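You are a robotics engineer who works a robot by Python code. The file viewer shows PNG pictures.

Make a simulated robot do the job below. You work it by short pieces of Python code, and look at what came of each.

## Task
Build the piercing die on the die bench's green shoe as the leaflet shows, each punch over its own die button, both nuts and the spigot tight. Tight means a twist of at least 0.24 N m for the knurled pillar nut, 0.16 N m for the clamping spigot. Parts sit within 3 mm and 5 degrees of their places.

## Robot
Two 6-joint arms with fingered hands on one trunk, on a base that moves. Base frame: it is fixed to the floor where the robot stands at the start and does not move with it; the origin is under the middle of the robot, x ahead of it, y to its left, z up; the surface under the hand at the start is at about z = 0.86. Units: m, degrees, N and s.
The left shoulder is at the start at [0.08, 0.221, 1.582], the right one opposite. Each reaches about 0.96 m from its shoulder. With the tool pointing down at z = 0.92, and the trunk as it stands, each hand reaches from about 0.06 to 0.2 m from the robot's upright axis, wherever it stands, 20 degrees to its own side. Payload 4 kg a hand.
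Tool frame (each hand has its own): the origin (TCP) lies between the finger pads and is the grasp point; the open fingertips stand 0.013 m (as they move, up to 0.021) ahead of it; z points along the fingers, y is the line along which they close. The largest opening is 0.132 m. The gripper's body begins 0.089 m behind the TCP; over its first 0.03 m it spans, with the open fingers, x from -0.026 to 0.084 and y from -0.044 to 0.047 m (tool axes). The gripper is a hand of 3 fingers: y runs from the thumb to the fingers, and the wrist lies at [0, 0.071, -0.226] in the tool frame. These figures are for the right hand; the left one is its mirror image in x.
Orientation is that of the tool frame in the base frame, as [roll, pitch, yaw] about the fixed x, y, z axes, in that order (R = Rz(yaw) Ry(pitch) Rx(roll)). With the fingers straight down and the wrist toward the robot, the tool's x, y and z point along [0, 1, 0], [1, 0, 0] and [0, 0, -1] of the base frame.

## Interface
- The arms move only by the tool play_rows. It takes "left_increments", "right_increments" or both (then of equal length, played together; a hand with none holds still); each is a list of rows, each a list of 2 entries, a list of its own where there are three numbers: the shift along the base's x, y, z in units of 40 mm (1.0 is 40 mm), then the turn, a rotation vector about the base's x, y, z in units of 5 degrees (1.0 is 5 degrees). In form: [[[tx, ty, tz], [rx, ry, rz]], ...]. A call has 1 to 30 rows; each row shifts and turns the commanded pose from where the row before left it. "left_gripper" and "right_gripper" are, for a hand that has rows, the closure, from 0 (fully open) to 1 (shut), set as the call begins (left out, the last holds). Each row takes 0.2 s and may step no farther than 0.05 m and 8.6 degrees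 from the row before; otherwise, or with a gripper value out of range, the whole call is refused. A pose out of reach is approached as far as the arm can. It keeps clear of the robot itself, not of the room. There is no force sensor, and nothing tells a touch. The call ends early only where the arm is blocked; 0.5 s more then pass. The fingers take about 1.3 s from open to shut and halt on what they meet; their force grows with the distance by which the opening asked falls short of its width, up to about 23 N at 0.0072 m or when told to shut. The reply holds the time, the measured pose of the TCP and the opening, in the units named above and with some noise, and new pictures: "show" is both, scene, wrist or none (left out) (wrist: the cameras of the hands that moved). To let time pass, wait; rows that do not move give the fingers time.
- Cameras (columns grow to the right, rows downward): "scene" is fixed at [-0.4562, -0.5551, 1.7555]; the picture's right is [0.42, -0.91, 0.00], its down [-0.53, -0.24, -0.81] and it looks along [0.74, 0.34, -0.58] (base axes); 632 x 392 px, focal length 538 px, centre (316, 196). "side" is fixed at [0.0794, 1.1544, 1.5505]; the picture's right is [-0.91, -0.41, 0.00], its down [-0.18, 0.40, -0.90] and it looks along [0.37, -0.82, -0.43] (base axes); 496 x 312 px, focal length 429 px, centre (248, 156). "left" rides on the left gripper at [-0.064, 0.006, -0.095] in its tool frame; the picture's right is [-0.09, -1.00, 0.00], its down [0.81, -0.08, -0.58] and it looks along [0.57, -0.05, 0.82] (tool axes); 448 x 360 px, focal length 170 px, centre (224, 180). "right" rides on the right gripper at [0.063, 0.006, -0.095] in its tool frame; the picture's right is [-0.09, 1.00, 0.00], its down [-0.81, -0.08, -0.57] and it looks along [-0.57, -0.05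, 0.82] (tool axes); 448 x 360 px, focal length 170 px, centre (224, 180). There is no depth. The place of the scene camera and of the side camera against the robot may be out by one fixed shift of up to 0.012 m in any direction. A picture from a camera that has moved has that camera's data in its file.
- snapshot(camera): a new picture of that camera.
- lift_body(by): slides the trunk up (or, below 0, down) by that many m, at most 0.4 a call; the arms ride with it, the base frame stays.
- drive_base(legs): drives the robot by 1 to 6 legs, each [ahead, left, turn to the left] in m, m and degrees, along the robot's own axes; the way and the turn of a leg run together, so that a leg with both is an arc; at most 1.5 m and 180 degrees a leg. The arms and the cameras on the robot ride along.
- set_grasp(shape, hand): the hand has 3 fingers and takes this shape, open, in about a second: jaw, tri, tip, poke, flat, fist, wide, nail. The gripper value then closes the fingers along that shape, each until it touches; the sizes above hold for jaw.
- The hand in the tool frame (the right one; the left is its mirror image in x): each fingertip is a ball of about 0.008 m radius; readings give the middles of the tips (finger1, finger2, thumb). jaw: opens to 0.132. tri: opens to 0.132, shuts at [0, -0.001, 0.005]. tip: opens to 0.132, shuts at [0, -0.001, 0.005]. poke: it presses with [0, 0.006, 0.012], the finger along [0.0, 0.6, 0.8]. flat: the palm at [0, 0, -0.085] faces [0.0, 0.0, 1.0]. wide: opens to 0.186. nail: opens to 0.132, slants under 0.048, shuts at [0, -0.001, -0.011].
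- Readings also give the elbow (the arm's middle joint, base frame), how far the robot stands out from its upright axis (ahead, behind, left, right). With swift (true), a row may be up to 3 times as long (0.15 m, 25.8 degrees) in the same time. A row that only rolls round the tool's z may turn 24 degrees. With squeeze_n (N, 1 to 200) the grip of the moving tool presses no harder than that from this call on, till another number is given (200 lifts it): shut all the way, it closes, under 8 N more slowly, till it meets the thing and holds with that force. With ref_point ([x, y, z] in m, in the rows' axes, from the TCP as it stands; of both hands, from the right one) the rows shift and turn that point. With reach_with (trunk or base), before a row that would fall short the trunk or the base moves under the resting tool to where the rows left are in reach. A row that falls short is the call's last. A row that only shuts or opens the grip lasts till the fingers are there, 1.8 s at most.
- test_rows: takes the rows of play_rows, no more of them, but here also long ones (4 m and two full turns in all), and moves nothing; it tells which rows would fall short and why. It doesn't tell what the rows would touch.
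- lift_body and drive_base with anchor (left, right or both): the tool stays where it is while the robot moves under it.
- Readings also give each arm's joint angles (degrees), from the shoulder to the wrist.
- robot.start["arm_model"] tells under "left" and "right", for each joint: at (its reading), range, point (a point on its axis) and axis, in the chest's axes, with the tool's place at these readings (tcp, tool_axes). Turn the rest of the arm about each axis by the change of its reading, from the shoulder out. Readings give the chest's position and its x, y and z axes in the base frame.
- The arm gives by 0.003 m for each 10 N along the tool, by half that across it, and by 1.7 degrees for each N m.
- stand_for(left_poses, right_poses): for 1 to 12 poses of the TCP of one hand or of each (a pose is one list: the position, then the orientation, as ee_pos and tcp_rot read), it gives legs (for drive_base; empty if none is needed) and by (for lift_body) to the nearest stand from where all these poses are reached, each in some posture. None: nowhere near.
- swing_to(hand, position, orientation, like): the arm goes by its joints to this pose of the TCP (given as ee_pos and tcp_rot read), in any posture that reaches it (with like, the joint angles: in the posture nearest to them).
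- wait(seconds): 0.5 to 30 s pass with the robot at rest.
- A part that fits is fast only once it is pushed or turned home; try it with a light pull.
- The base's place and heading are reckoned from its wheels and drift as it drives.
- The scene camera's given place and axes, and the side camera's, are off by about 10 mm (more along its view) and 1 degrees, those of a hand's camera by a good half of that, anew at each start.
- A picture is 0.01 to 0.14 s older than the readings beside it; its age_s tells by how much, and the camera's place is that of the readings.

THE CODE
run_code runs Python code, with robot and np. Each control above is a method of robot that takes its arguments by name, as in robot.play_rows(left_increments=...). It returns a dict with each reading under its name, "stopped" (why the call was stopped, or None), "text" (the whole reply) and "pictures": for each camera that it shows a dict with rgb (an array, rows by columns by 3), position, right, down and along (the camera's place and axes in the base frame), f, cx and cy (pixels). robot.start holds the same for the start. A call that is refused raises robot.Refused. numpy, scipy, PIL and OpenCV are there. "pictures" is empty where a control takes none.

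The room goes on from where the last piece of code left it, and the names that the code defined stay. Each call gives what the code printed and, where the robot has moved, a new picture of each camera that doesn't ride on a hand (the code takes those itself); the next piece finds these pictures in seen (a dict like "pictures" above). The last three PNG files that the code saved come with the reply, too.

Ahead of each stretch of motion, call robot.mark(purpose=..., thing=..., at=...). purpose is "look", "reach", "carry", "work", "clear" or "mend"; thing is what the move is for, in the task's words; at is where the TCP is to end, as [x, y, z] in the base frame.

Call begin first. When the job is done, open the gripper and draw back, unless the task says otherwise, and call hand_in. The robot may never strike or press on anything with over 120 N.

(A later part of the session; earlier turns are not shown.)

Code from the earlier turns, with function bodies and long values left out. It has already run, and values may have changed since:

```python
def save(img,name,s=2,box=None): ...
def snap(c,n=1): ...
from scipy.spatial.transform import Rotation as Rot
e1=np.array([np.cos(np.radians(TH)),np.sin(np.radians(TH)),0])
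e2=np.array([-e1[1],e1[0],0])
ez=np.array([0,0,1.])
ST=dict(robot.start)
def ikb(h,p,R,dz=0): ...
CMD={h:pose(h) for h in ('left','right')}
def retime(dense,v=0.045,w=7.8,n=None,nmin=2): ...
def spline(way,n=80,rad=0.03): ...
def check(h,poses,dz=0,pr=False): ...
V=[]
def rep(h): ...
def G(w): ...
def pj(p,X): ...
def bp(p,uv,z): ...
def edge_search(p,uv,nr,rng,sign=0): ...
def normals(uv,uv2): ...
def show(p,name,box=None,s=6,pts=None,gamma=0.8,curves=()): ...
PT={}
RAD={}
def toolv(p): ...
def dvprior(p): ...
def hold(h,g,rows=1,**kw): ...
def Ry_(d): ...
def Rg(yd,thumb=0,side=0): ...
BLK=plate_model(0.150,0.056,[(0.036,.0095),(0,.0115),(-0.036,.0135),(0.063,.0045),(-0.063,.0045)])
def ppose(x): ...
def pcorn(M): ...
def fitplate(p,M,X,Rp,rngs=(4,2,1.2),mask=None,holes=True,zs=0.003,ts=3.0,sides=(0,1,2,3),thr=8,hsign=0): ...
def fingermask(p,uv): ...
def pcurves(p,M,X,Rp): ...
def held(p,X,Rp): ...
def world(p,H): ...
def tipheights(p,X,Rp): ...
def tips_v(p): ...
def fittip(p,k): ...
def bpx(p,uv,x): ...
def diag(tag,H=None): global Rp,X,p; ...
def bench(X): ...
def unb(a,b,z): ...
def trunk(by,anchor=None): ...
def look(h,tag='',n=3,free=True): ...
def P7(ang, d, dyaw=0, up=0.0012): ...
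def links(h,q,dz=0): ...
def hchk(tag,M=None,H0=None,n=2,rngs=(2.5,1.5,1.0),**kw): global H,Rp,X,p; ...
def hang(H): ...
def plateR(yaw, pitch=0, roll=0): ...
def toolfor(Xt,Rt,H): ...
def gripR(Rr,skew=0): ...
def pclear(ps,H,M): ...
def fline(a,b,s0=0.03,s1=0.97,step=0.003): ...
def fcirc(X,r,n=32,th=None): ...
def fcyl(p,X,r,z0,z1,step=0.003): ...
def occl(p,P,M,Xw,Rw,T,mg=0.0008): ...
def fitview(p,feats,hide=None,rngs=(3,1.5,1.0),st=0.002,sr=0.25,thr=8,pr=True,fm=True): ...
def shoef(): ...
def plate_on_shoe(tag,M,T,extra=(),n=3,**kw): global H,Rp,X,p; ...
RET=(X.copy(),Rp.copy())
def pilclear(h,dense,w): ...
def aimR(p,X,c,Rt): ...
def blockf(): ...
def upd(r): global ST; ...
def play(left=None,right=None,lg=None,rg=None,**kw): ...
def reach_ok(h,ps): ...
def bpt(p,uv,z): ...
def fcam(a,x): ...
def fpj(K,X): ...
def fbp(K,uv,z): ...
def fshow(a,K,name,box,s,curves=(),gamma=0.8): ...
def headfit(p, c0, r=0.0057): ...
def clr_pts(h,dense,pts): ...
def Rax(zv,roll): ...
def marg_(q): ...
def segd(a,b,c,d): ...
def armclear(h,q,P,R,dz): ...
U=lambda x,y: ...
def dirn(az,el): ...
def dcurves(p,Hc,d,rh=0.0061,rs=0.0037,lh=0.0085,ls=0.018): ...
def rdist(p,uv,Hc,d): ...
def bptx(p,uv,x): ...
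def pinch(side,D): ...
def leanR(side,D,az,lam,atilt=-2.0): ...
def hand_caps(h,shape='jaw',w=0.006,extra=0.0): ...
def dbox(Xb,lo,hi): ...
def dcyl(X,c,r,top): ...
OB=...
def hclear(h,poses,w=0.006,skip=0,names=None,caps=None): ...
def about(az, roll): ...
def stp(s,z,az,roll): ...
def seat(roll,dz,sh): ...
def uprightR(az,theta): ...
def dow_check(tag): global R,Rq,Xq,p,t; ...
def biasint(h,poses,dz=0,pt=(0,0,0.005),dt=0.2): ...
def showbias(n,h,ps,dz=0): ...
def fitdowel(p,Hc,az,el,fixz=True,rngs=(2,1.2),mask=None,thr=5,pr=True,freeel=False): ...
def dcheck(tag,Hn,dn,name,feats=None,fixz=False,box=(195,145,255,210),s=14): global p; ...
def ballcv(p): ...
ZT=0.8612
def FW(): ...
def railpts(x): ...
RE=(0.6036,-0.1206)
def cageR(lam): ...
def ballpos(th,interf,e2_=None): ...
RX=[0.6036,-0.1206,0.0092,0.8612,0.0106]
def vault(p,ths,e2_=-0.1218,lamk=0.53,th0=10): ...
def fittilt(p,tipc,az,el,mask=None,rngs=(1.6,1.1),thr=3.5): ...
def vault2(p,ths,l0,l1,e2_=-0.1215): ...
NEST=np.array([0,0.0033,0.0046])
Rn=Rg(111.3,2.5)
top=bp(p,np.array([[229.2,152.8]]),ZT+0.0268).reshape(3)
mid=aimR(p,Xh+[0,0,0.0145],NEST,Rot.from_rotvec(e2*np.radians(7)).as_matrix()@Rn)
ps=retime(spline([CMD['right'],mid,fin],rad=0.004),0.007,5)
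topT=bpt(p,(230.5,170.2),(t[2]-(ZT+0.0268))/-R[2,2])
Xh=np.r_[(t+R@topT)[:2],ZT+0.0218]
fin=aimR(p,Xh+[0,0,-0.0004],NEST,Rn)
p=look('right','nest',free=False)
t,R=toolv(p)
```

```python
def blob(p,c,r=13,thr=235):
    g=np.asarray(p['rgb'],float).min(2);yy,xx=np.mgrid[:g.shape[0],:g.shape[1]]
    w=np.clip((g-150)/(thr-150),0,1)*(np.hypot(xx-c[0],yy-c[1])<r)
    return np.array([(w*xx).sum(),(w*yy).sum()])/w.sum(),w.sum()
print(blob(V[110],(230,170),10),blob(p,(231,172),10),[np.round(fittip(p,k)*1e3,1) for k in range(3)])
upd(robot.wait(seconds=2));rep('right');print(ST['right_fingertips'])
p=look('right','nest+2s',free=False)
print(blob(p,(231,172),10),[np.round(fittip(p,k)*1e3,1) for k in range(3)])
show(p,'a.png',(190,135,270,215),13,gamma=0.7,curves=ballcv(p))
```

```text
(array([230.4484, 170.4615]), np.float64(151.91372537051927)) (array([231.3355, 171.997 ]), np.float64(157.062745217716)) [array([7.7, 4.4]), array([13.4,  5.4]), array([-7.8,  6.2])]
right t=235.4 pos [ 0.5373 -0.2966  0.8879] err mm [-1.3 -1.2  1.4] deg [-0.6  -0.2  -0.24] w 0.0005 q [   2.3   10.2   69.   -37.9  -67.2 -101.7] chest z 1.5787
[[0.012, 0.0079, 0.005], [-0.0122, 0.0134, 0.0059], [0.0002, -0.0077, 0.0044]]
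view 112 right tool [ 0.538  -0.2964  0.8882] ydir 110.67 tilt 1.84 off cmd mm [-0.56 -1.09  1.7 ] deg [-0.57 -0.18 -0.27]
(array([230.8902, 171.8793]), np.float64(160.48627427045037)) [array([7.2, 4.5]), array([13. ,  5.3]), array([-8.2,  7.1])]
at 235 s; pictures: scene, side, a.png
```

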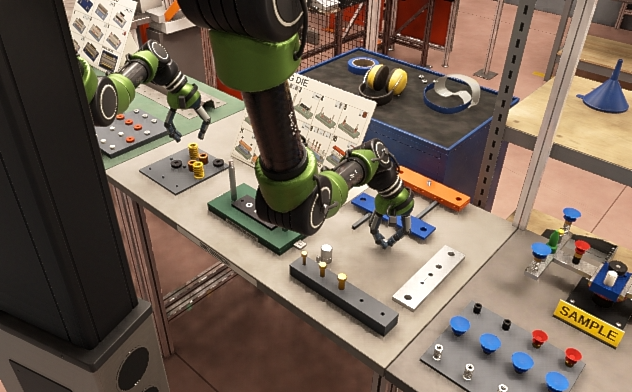

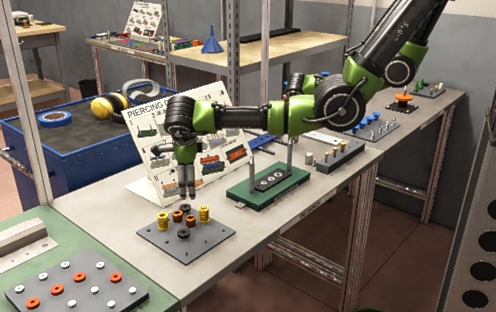

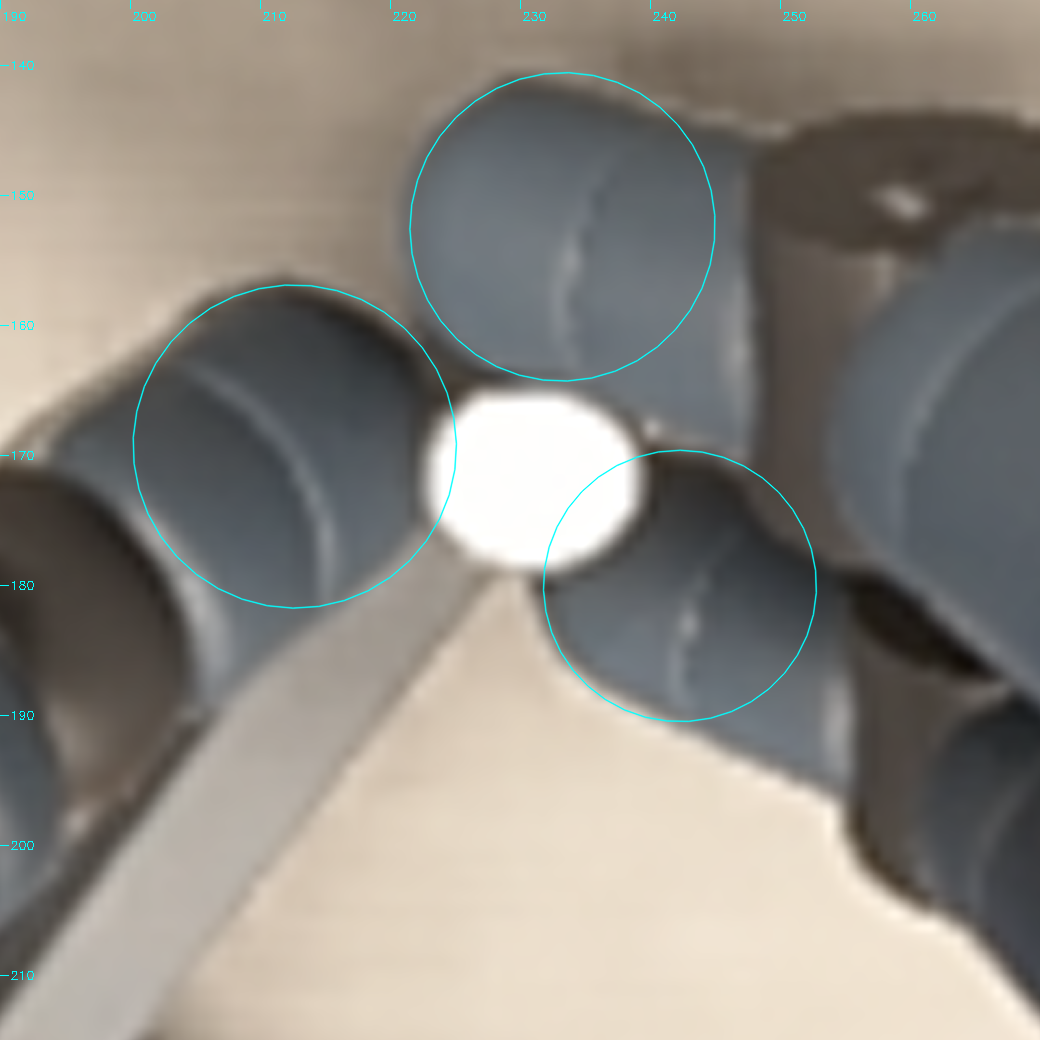

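```python
robot.mark(purpose='carry',thing='headed dowel to the left dowel hole',at=[float(x) for x in np.r_[PT['DL'][:2],0.924]])
c0,R0=CMD['right']
play(right=[(c0+[0,0,0.001]-0.0002*e1,R0),(c0+[0,0,0.003]-0.0005*e1,R0),(c0+[0,0,0.004]-0.0007*e1,R0)])
p=look('right','lift4',n=2,free=False);print(blob(p,(231,172),10),[np.round(fittip(p,k)*1e3,1) for k in range(3)])
upd(robot.wait(seconds=1.5));rep('right');print(ST['right_fingertips'])
p=look('right','lift4+',n=2,free=False);print(blob(p,(231,172),10),[np.round(fittip(p,k)*1e3,1) for k in range(3)])
show(p,'a.png',(190,135,270,215),13,gamma=0.7,curves=ballcv(p))
q=snap('scene',4);save(q,'b.png',12,(360,215,430,265))
```

```text
right t=236.6 pos [ 0.5366 -0.2965  0.8912] err mm [-1.3 -1.3  0.7] deg [-0.6  -0.2  -0.24] w 0.0008 q [   2.3    9.9   70.1  -37.7  -67.8 -102.2] chest z 1.5787
view 113 right tool [ 0.5369 -0.2966  0.8911] ydir 110.67 tilt 1.92 off cmd mm [-0.94 -1.44  0.6 ] deg [-0.49 -0.15 -0.27]
(array([230.8434, 171.8128]), np.float64(156.6235294117647)) [array([7.2, 4.6]), array([12.9,  5. ]), array([-8.4,  7. ])]
right t=238.1 pos [ 0.5367 -0.2965  0.8914] err mm [-1.2 -1.3  0.9] deg [-0.6  -0.2  -0.24] w 0.0008 q [   2.3    9.9   70.1  -37.7  -67.9 -102.2] chest z 1.5787
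[[0.012, 0.0079, 0.005], [-0.0122, 0.0134, 0.0059], [0.0002, -0.0077, 0.0044]]
view 114 right tool [ 0.537  -0.2966  0.8913] ydir 110.67 tilt 1.92 off cmd mm [-0.84 -1.44  0.8 ] deg [-0.5  -0.15 -0.26]
(array([230.8425, 171.8287]), np.float64(159.6235294117647)) [array([7.2, 4.5]), array([12.9,  5. ]), array([-8.4,  7. ])]
at 238 s; pictures: scene, side, a.png, b.png
```

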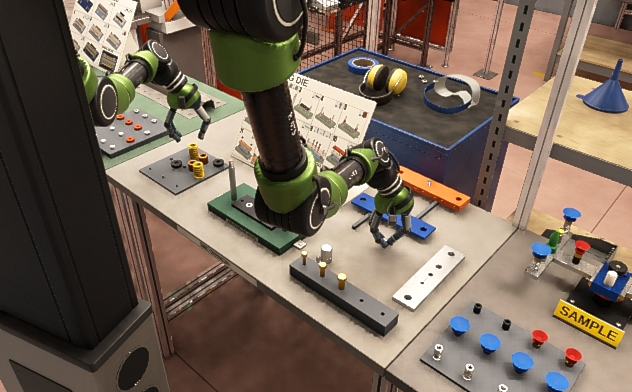

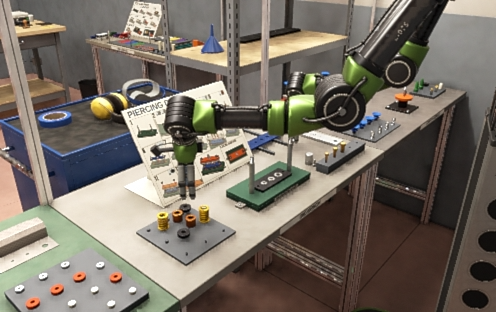

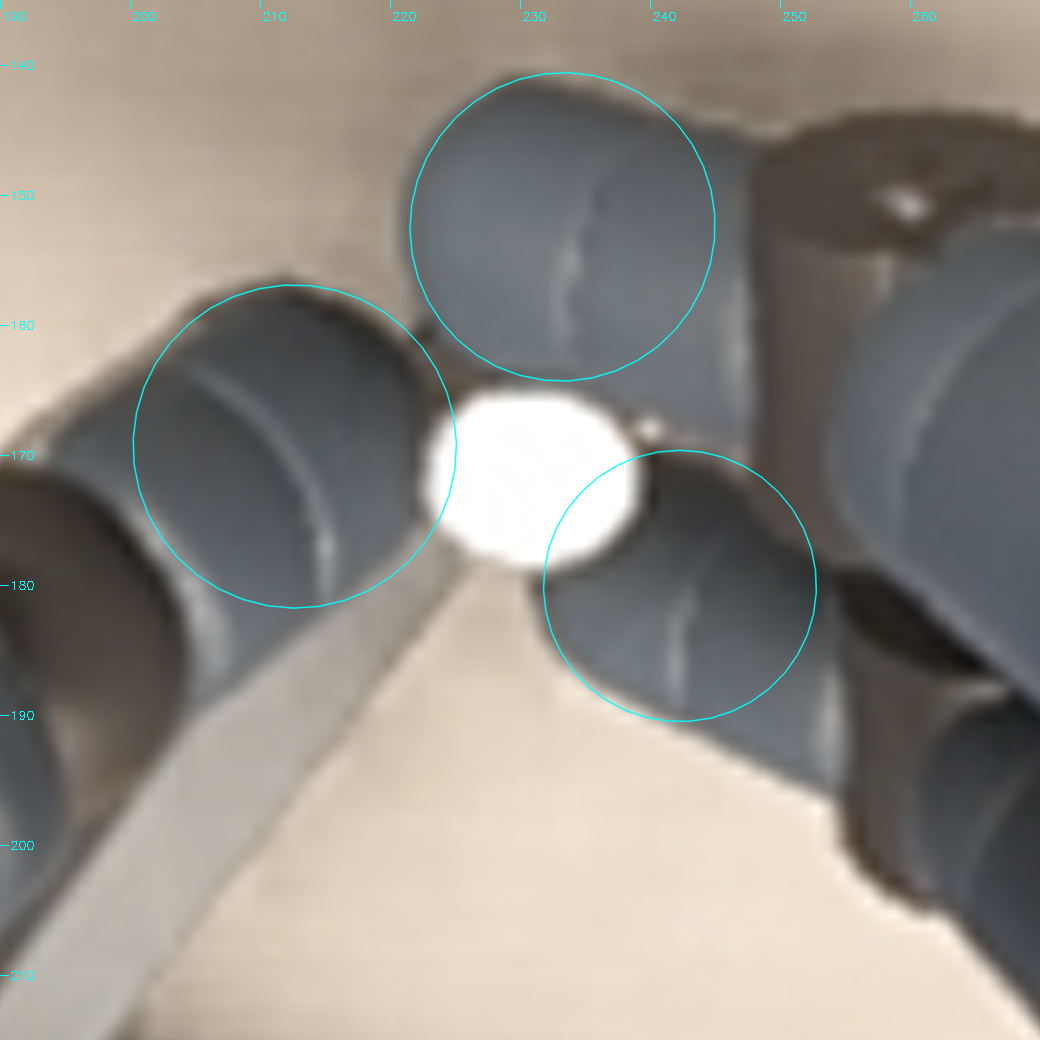

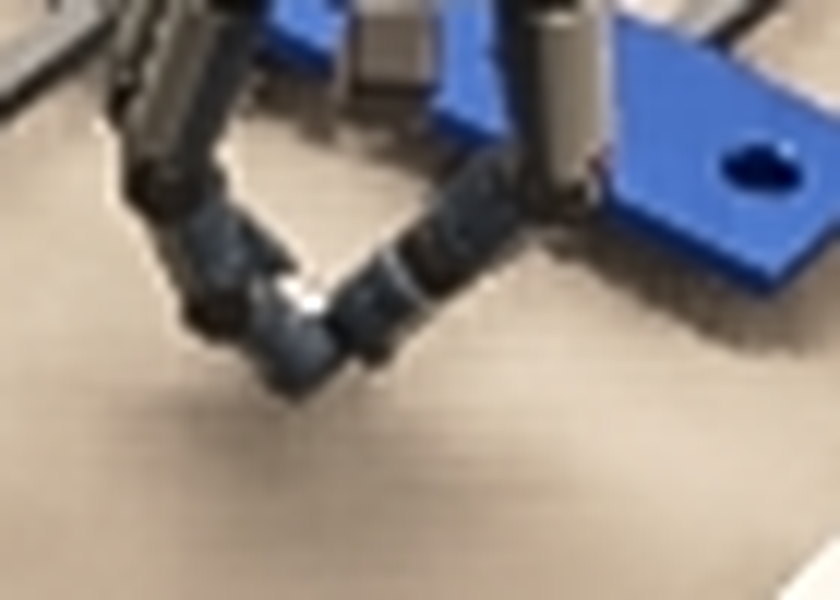

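```python
pa,pb,pc=V[110],V[111],V[112]
sv=[q['dv'].copy() for q in(pa,pb,pc)]
for mode in('prior','fit'):
    for q,d_ in zip((pa,pb,pc),sv):q['dv']=dvprior(q) if mode=='prior' else d_
    ta,Ra_=toolv(pa);tb,Rb_=toolv(pb)
    A=bp(pa,np.array([[230.45,170.46]]),ZT+0.0268).reshape(3)
    B=bp(pb,np.array([[231.33,172.0]]),ZT+0.0268).reshape(3)
    foot=np.r_[A[:2],ZT]
    print(mode,'stand',bench(A),'gripped top',bench(B),'shift',np.round(bench(B-A)*1e3,2))
    print('  in tool: top',np.round(Rb_.T@(B-tb)*1e3,2),'foot',np.round(Rb_.T@(foot-tb)*1e3,2))
    for q in (pa,pb):
        print('  rail edges',[np.round(bench(bp(q,np.array([uv],float),ZT+0.0106).reshape(3)),4) for uv in ([(207,205),(195,196)] if q is pa else [(208.5,205),(195,198)])])
for q,d_ in zip((pa,pb,pc),sv):q['dv']=d_
def raile(q):
    out=[]
    for sg in(1,-1):
        P,T=fline(unb(0.625,RE[1]+sg*0.0046,ZT+0.0106),unb(0.66,RE[1]+sg*0.0046,ZT+0.0106));uv=pj(q,P);nr=normals(uv,pj(q,P+1e-4*T));e,m,ok=edge_search(q,uv,nr,1.8)
        out.append(np.round(np.median([bench(x)[1] for x in bp(q,e[ok],ZT+0.0106)])*1e3,2))
    return out
for q in(pa,pb):
    d_=q['dv'];q['dv']=dvprior(q);print(raile(q));q['dv']=d_
ql=snap('left',3);save(ql,'a.png',3)
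```

```text
prior stand [ 0.5986 -0.1249  0.888 ] gripped top [ 0.5977 -0.1236  0.888 ] shift [-0.89  1.21  0.  ]
  in tool: top [-0.61  5.66  0.31] foot [-0.59  3.3  27.05]
  rail edges [array([ 0.6502, -0.1156,  0.8718]), array([ 0.6461, -0.1305,  0.8718])]
  rail edges [array([ 0.6474, -0.1151,  0.8718]), array([ 0.6461, -0.1298,  0.8718])]
fit stand [ 0.5977 -0.1251  0.888 ] gripped top [ 0.5976 -0.1234  0.888 ] shift [-0.17  1.78  0.  ]
  in tool: top [-0.18  5.67 -0.36] foot [ 0.57  3.18 26.38]
  rail edges [array([ 0.6488, -0.1156,  0.8718]), array([ 0.6448, -0.1304,  0.8718])]
  rail edges [array([ 0.6465, -0.115 ,  0.8718]), array([ 0.6453, -0.1295,  0.8718])]
[np.float64(-115.07), np.float64(-125.07)]
[np.float64(-115.07), np.float64(-125.01)]
at 238 s; pictures: a.png
```

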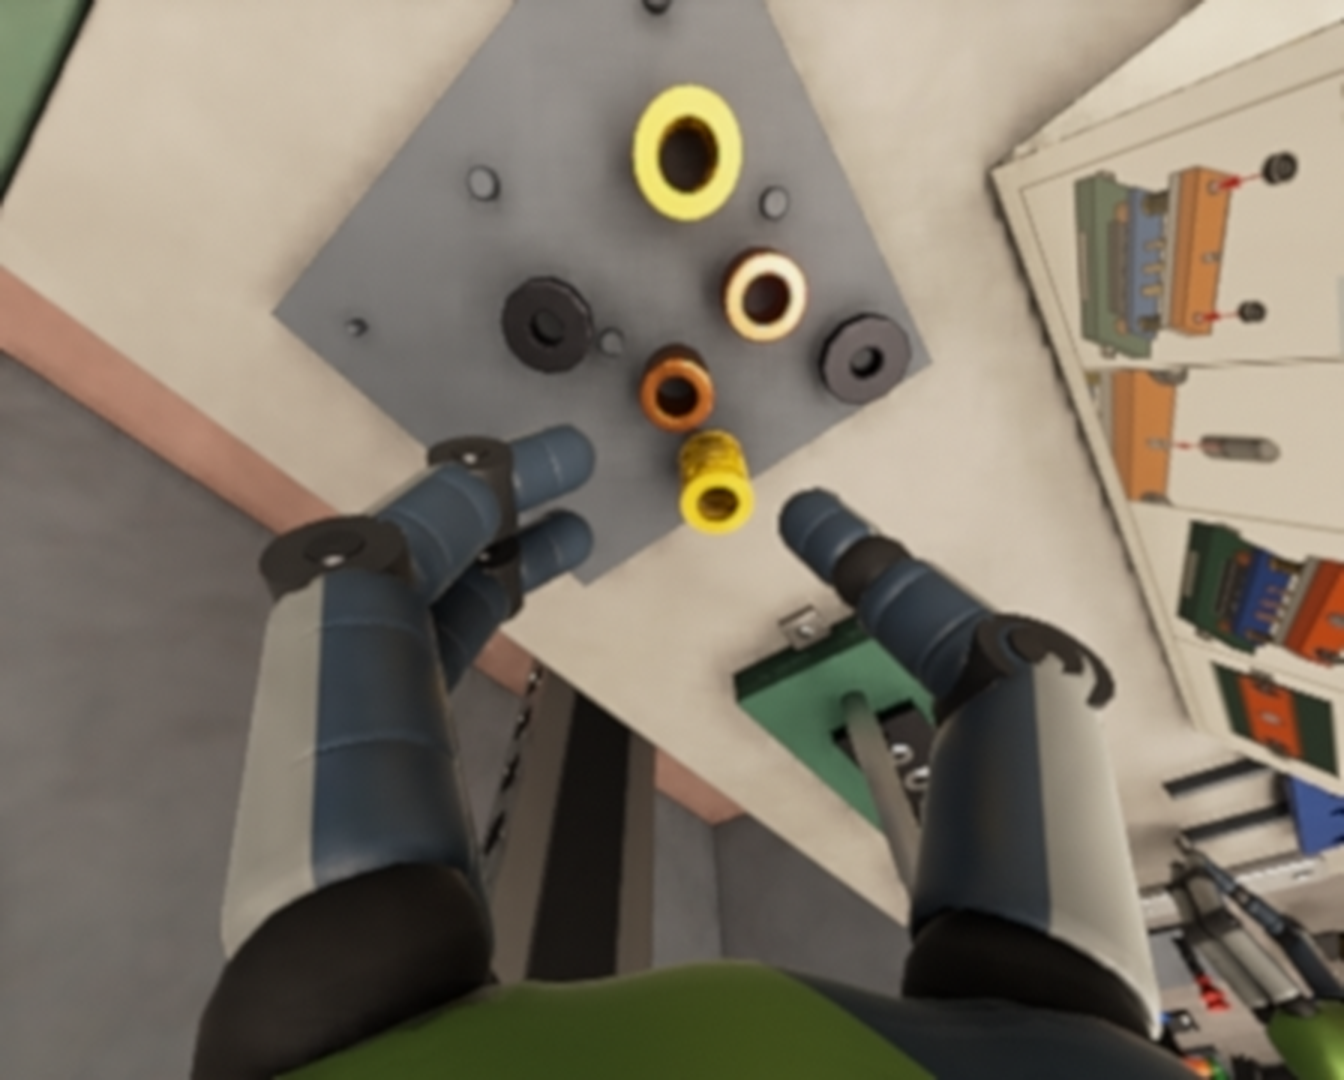

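```python
TIPc=np.array([-0.0005,0.0033,0.0267])
print(bench(RET[0]),RET[1])
u_=RET[1][:,0] if abs(RET[1][:,0]@e2)>0.9 else RET[1][:,1];u_=u_*np.sign(u_@e2)
HL=RET[0]+0.063*u_;HR=RET[0]-0.063*u_;HL[2]=HR[2]=0.8938
print('holes',bench(HL),bench(HR),'shoe',bench(PT['DL']),bench(PT['DR']))
Rh=Rg(167,4.3)
hov=aimR(p,HL+[0,0,0.004],TIPc,Rh)
c0,R0=CMD['right']
way=[(c0+[0,0,0.035],R0),(unb(0.545,0.03,0.942),Rg(140,3.5)),(unb(0.50,0.16,0.942),Rg(160,4.3)),(hov[0]+[0,0,0.014],hov[1]),hov]
dense=spline([CMD['right']]+way,rad=0.04)
ps=retime(dense,0.032,6)
caps=hand_caps('right',w=0.008)+[(TIPc-[0,0,0.003],0.004)]
print(len(ps),check('right',ps),hclear('right',dense[14:-10],caps=caps),hclear('right',[hov],caps=caps))
ok=reach_ok('right',ps)
```

```text
[0.4656 0.1805 0.8938] [[ 0.9572  0.2894 -0.001 ]
 [-0.2894  0.9572 -0.0085]
 [-0.0015  0.0084  1.    ]]
holes [0.4656 0.2435 0.8938] [0.4655 0.1175 0.8938] shoe [0.4646 0.2428 0.8845] [0.4645 0.1169 0.8845]
16 42.34716384594134 {'PR': (np.float64(1.6), 11), 'dw': (np.float64(3.2), 60), 'PL': (np.float64(3.4), 18), 'ret': (np.float64(9.2), 60), 'shoe': (np.float64(18.5), 60)} {'ret': (np.float64(2.2), 60), 'PL': (np.float64(3.4), 18), 'shoe': (np.float64(11.5), 60)}
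at 238 s; pictures: scene, side
```

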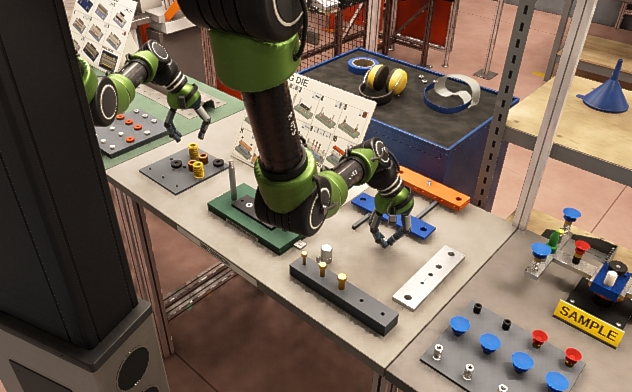

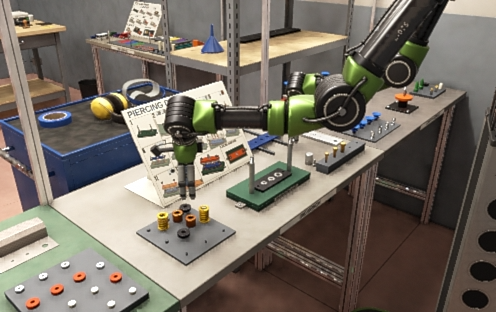

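```python
del OB['dw']
hov=aimR(p,HL+[0,0,0.0045]-0.0008*e2,TIPc,Rh)
way=[(c0+[0,0,0.035],R0),(unb(0.562,0.02,0.945),Rg(138,3.5)),(unb(0.545,0.14,0.945),Rg(158,4.3)),(hov[0]+[0,0,0.016]-0.012*e2+0.004*e1,hov[1]),hov]
dense=spline([CMD['right']]+way,rad=0.04)
ps=retime(dense,0.03,6)
print(len(ps),check('right',ps),hclear('right',dense[14:-10],caps=caps))
cl_=hclear('right',dense[14:-10],caps=caps)
if min(v[0] for k,v in cl_.items() if k in('PR','leaf'))>10 and reach_ok('right',ps):
    play(right=ps)
    p=look('right','dowel hover L',free=False);print(blob(p,(231,172),10),ST['right_fingertips'])
    show(p,'a.png')
```

```text
17 42.36142055035067 {'PL': (np.float64(9.5), 18), 'ret': (np.float64(10.7), 60), 'shoe': (np.float64(20.0), 60)}
Traceback (most recent call last):
  File "code171", line 8, in <module>
    if min(v[0] for k,v in cl_.items() if k in('PR','leaf'))>10 and reach_ok('right',ps):
       ~~~^^^^^^^^^^^^^^^^^^^^^^^^^^^^^^^^^^^^^^^^^^^^^^^^^^
ValueError: min() iterable argument is empty
at 238 s; pictures: none, as the robot has not moved
```

```python
if reach_ok('right',ps):
    play(right=ps)
    p=look('right','dowel hover L',free=False);print(blob(p,(231,172),10),ST['right_fingertips'])
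    show(p,'a.png')
    ql=snap('left',4);save(ql,'b.png',12,(260,210,340,290))
```

```text
right t=242.5 pos [0.5212 0.0955 0.9241] err mm [-0.6 -2.2  0.2] deg [ 0.15 -0.05 -0.06] w 0.0007 q [ -40.2   21.9   59.4  -31.4  -61.9 -116.7] chest z 1.5805
view 115 right tool [0.5211 0.0964 0.9239] ydir 167.17 tilt 4.80 off cmd mm [-0.64 -1.27  0.01] deg [ 0.1  -0.04 -0.1 ]
(array([225.9667, 170.0758]), np.float64(26.113725550034466)) [[0.012, 0.0079, 0.005], [-0.0122, 0.0134, 0.0059], [0.0002, -0.0077, 0.0044]]
at 243 s; pictures: scene, side, a.png, b.png
```

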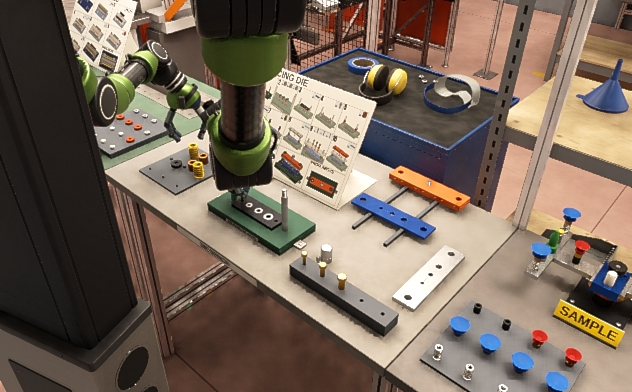

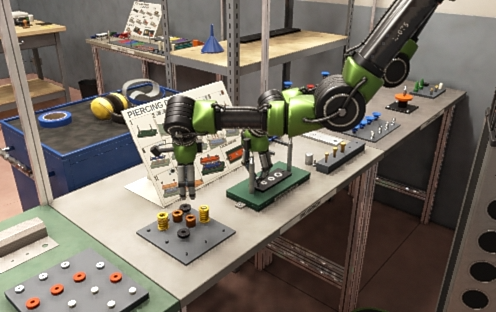

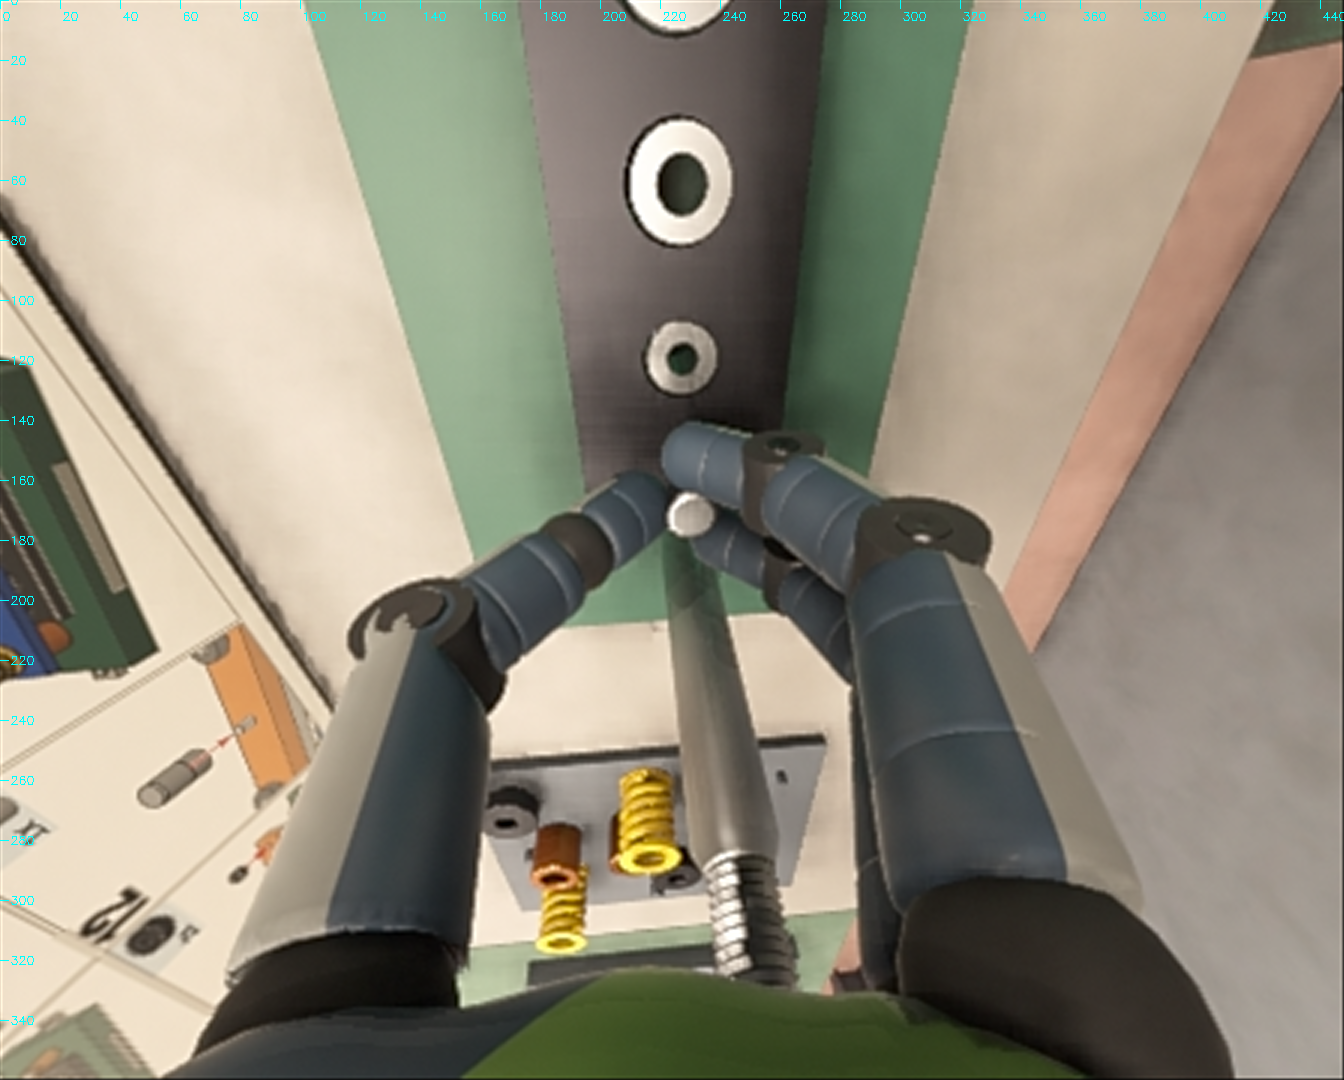

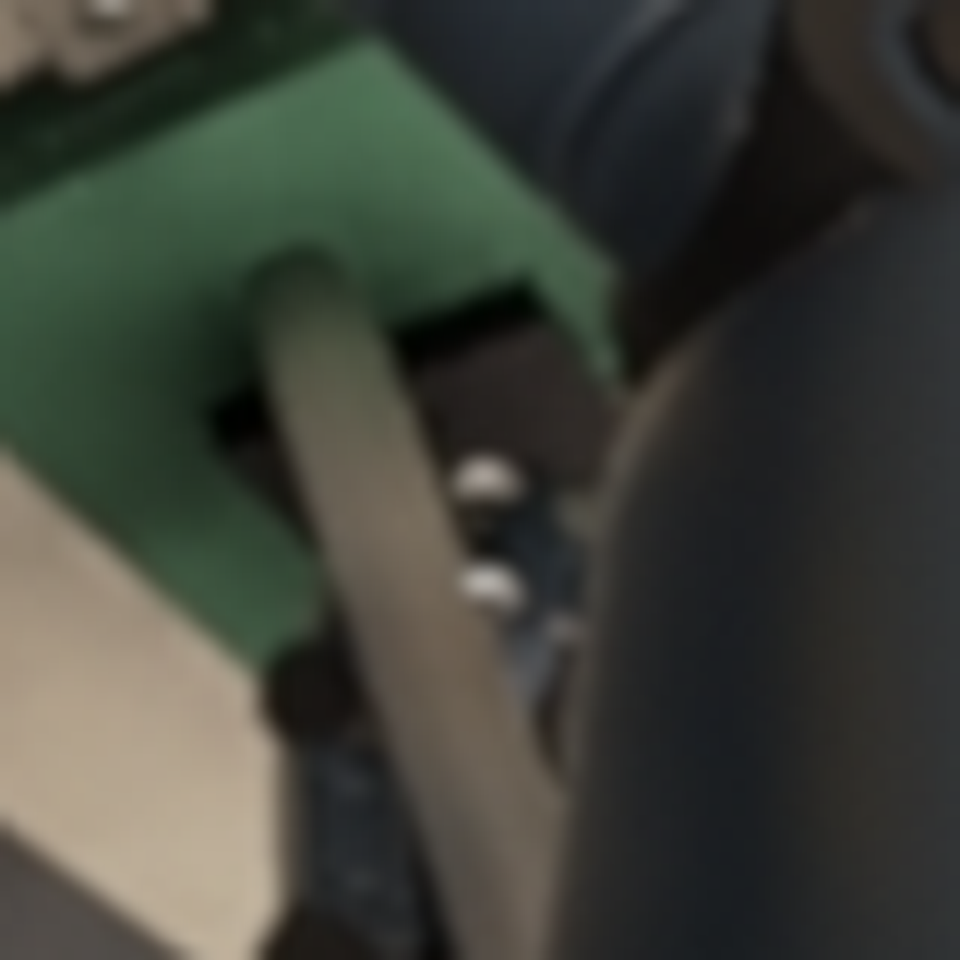

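```python
print(BLK if not hasattr(BLK,'shape') else BLK.shape)
def retf():
    X,R=RET;c=lambda a,b:X+a*R[:,0]+b*R[:,1]
    return [fline(c(-0.028,-0.075),c(-0.028,0.075)),fline(c(0.028,-0.075),c(0.028,0.075))]
SF=lambda:[fline(PT[a],PT[b]) for a,b in(('shFL','shFR'),('shNL','shNR'),('shFL','shNL'))]+[fcirc(PT['Bs'],0.0088),fcirc(PT['Bm'],0.0108),fcirc(PT['Bs'],RAD['Bs:i']),fcirc(PT['Bm'],RAD['Bm:i'])]
e=fitview(p,SF())
t,R=toolv(p)
print('tip - hole (bench mm)',np.round(bench(t+R@TIPc-HL)*1e3,2),'axis',np.round(bench(R@np.array([0,-2,26.7])/26.8),3))
show(p,'a.png',(180,90,280,190),10,gamma=0.7,pts=e,curves=[pj(p,f[0]) for f in retf()]+[pj(p,fcirc(HL,0.0045)[0])])
show(p,'b.png',(210,150,255,195),22,gamma=0.9)
```

```text
{'L': 0.15, 'W': 0.056, 'holes': [(0.036, 0.0095), (0, 0.0115), (-0.036, 0.0135), (0.063, 0.0045), (-0.063, 0.0045)]}
fitview d mm [-0.44  1.34  0.1 ] +- [0.3  0.26 0.16] deg [-0.19 -0.15 -0.01] | per feat (n,mean,med): [(40, 0.07, 0.12), (31, 0.03, 0.13), (18, 0.04, 0.13), (32, -0.17, 0.25), (32, -0.24, 0.25), (32, 0.19, 0.13), (32, 0.29, 0.25)]
tip - hole (bench mm) [-0.48  0.32  3.66] axis [-0.006 -0.    -0.999]
at 243 s; pictures: a.png, b.png
```

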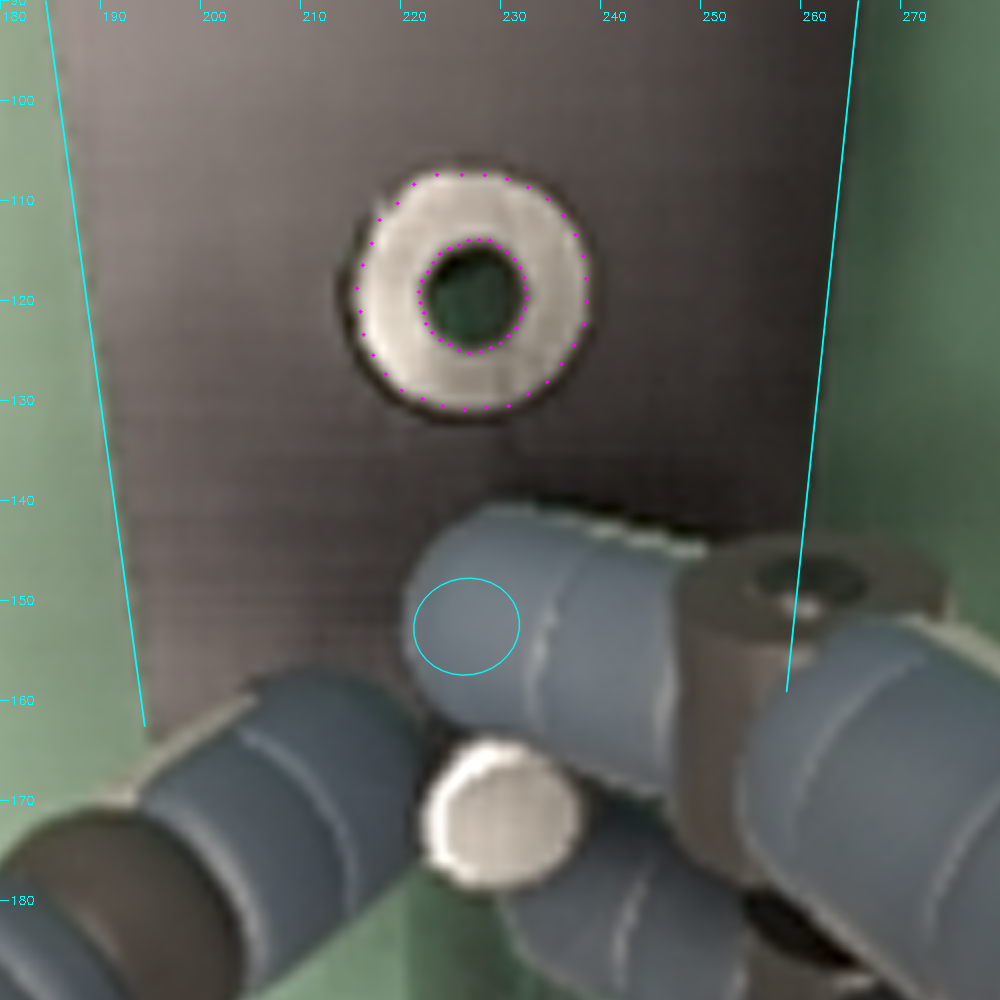

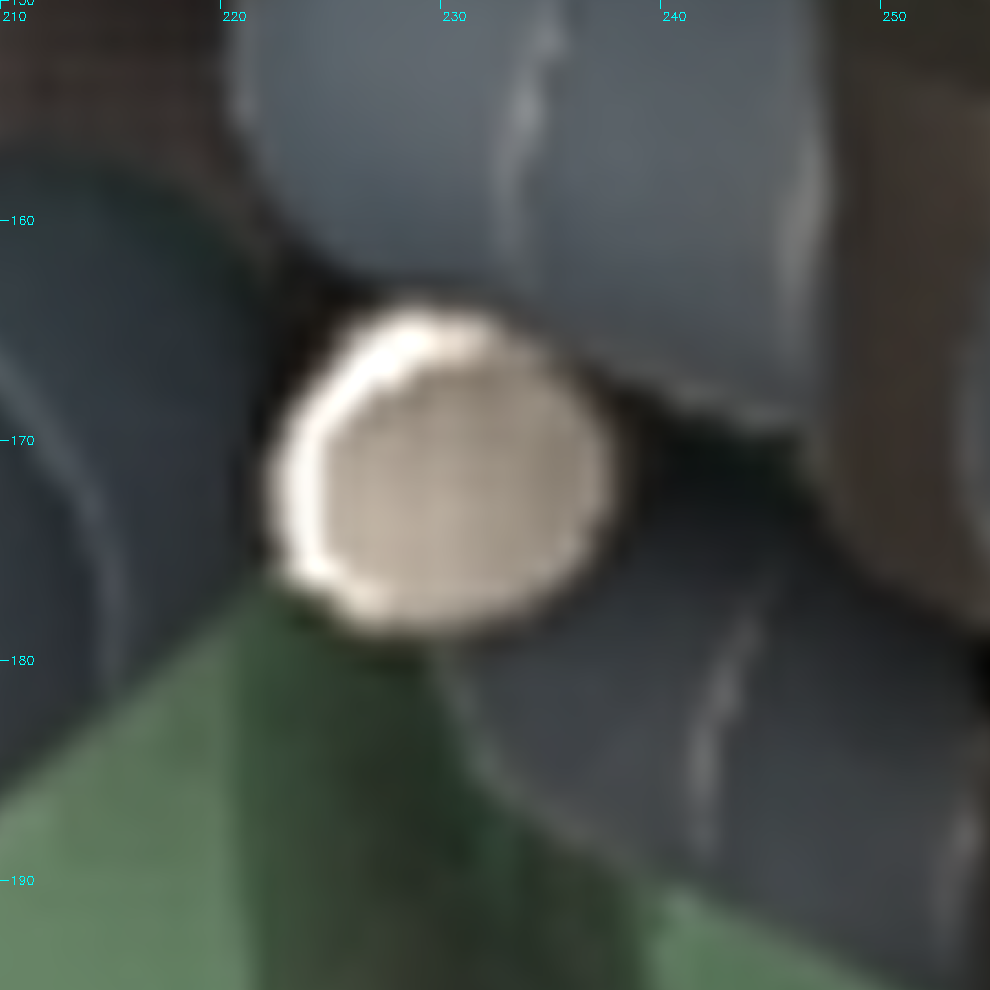

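```python
c0,R0=CMD['right']
d=-0.0005*e2
play(right=[(c0+d*0.6+[0,0,-0.0015],R0),(c0+d+[0,0,-0.004],R0),(c0+d+[0,0,-0.0068],R0),(c0+d+[0,0,-0.0085],R0)])
p=look('right','dowel in L',free=False);print(ST['right_fingertips'])
e=fitview(p,SF());t,R=toolv(p)
print('tip - hole (bench mm)',np.round(bench(t+R@TIPc-HL)*1e3,2))
show(p,'b.png',(210,150,255,195),22,gamma=0.9)
```

```text
right t=243.7 pos [0.5219 0.0961 0.9154] err mm [ 0.3 -1.1  0. ] deg [-0.05 -0.01  0.04] w 0.0007 q [ -40.1   22.4   57.   -31.9  -60.3 -115.7] chest z 1.5805
view 116 right tool [0.5217 0.0959 0.915 ] ydir 167.20 tilt 4.80 off cmd mm [ 0.06 -1.29 -0.35] deg [-0.03 -0.01 -0.07]
[[0.012, 0.0079, 0.005], [-0.0122, 0.0134, 0.0059], [0.0002, -0.0077, 0.0044]]
fitview d mm [-0.54  1.11  0.06] +- [0.27 0.23 0.14] deg [-0.11 -0.17 -0.05] | per feat (n,mean,med): [(37, 0.05, 0.11), (29, 0.06, 0.1), (22, 0.02, 0.15), (32, -0.18, 0.12), (32, -0.26, 0.25), (32, 0.26, 0.36), (32, 0.38, 0.37)]
tip - hole (bench mm) [ 0.21 -0.13 -5.15]
at 244 s; pictures: scene, side, b.png
```

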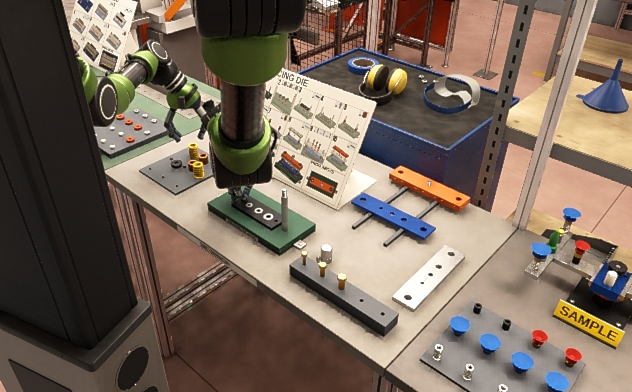

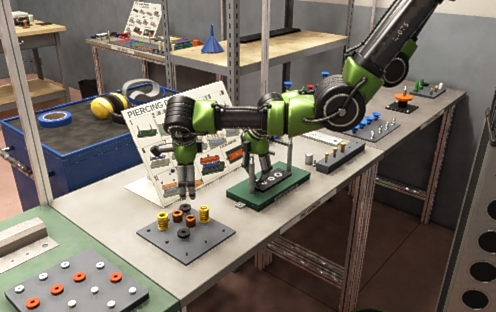

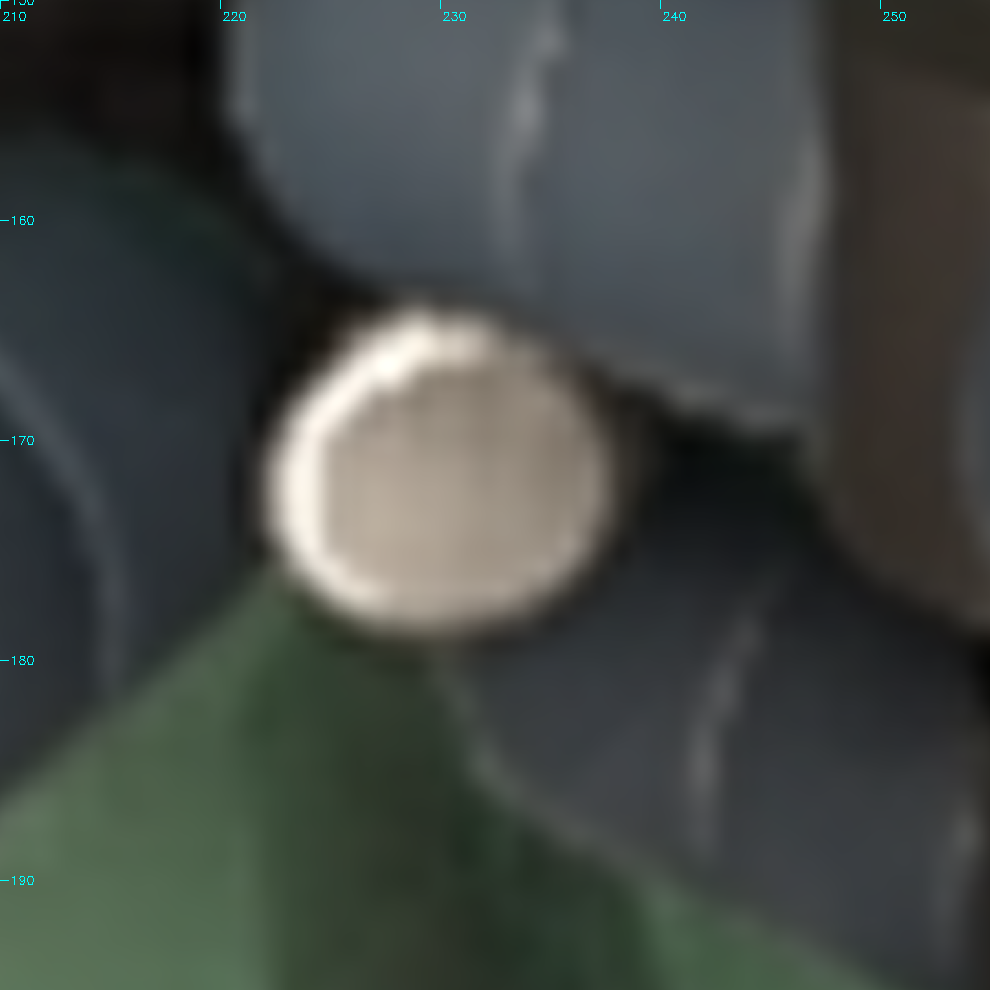

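```python
robot.mark(purpose='clear',thing='headed dowel',at=[float(x) for x in CMD['right'][0]])
hold('right',G(0.016),1)
p=look('right','dowel released L',free=True);print(ST['right_fingertips'])
e=fitview(p,SF());t,R=toolv(p)
cv=[pj(p,fcirc(np.r_[HL[:2]-0.0005*e1[:2],z],0.0052)[0]) for z in (0.9028,0.9115)]
show(p,'b.png',(200,135,260,195),16,gamma=0.8,curves=cv)
```

```text
right t=244.9 pos [0.522  0.0961 0.9153] err mm [ 0.4 -1.1 -0.1] deg [ 0.07  0.07 -0.06] w 0.0176 q [ -40.1   22.4   57.   -31.9  -60.3 -115.7] chest z 1.5805
view 117 right tool [0.5217 0.096  0.915 ] ydir 167.14 tilt 4.84 off cmd mm [ 0.1  -1.2  -0.39] deg [ 0.04  0.02 -0.13]
[[0.012, 0.0166, 0.0055], [-0.0123, 0.0169, 0.0054], [-0.0004, -0.0177, 0.0037]]
fitview d mm [-0.45  1.09 -0.04] +- [0.27 0.23 0.14] deg [-0.15 -0.17 -0.  ] | per feat (n,mean,med): [(36, 0.06, 0.12), (29, 0.04, 0.12), (26, 0.07, 0.13), (32, -0.18, 0.19), (32, -0.26, 0.26), (32, 0.26, 0.36), (31, 0.32, 0.25)]
at 245 s; pictures: scene, side, b.png
```

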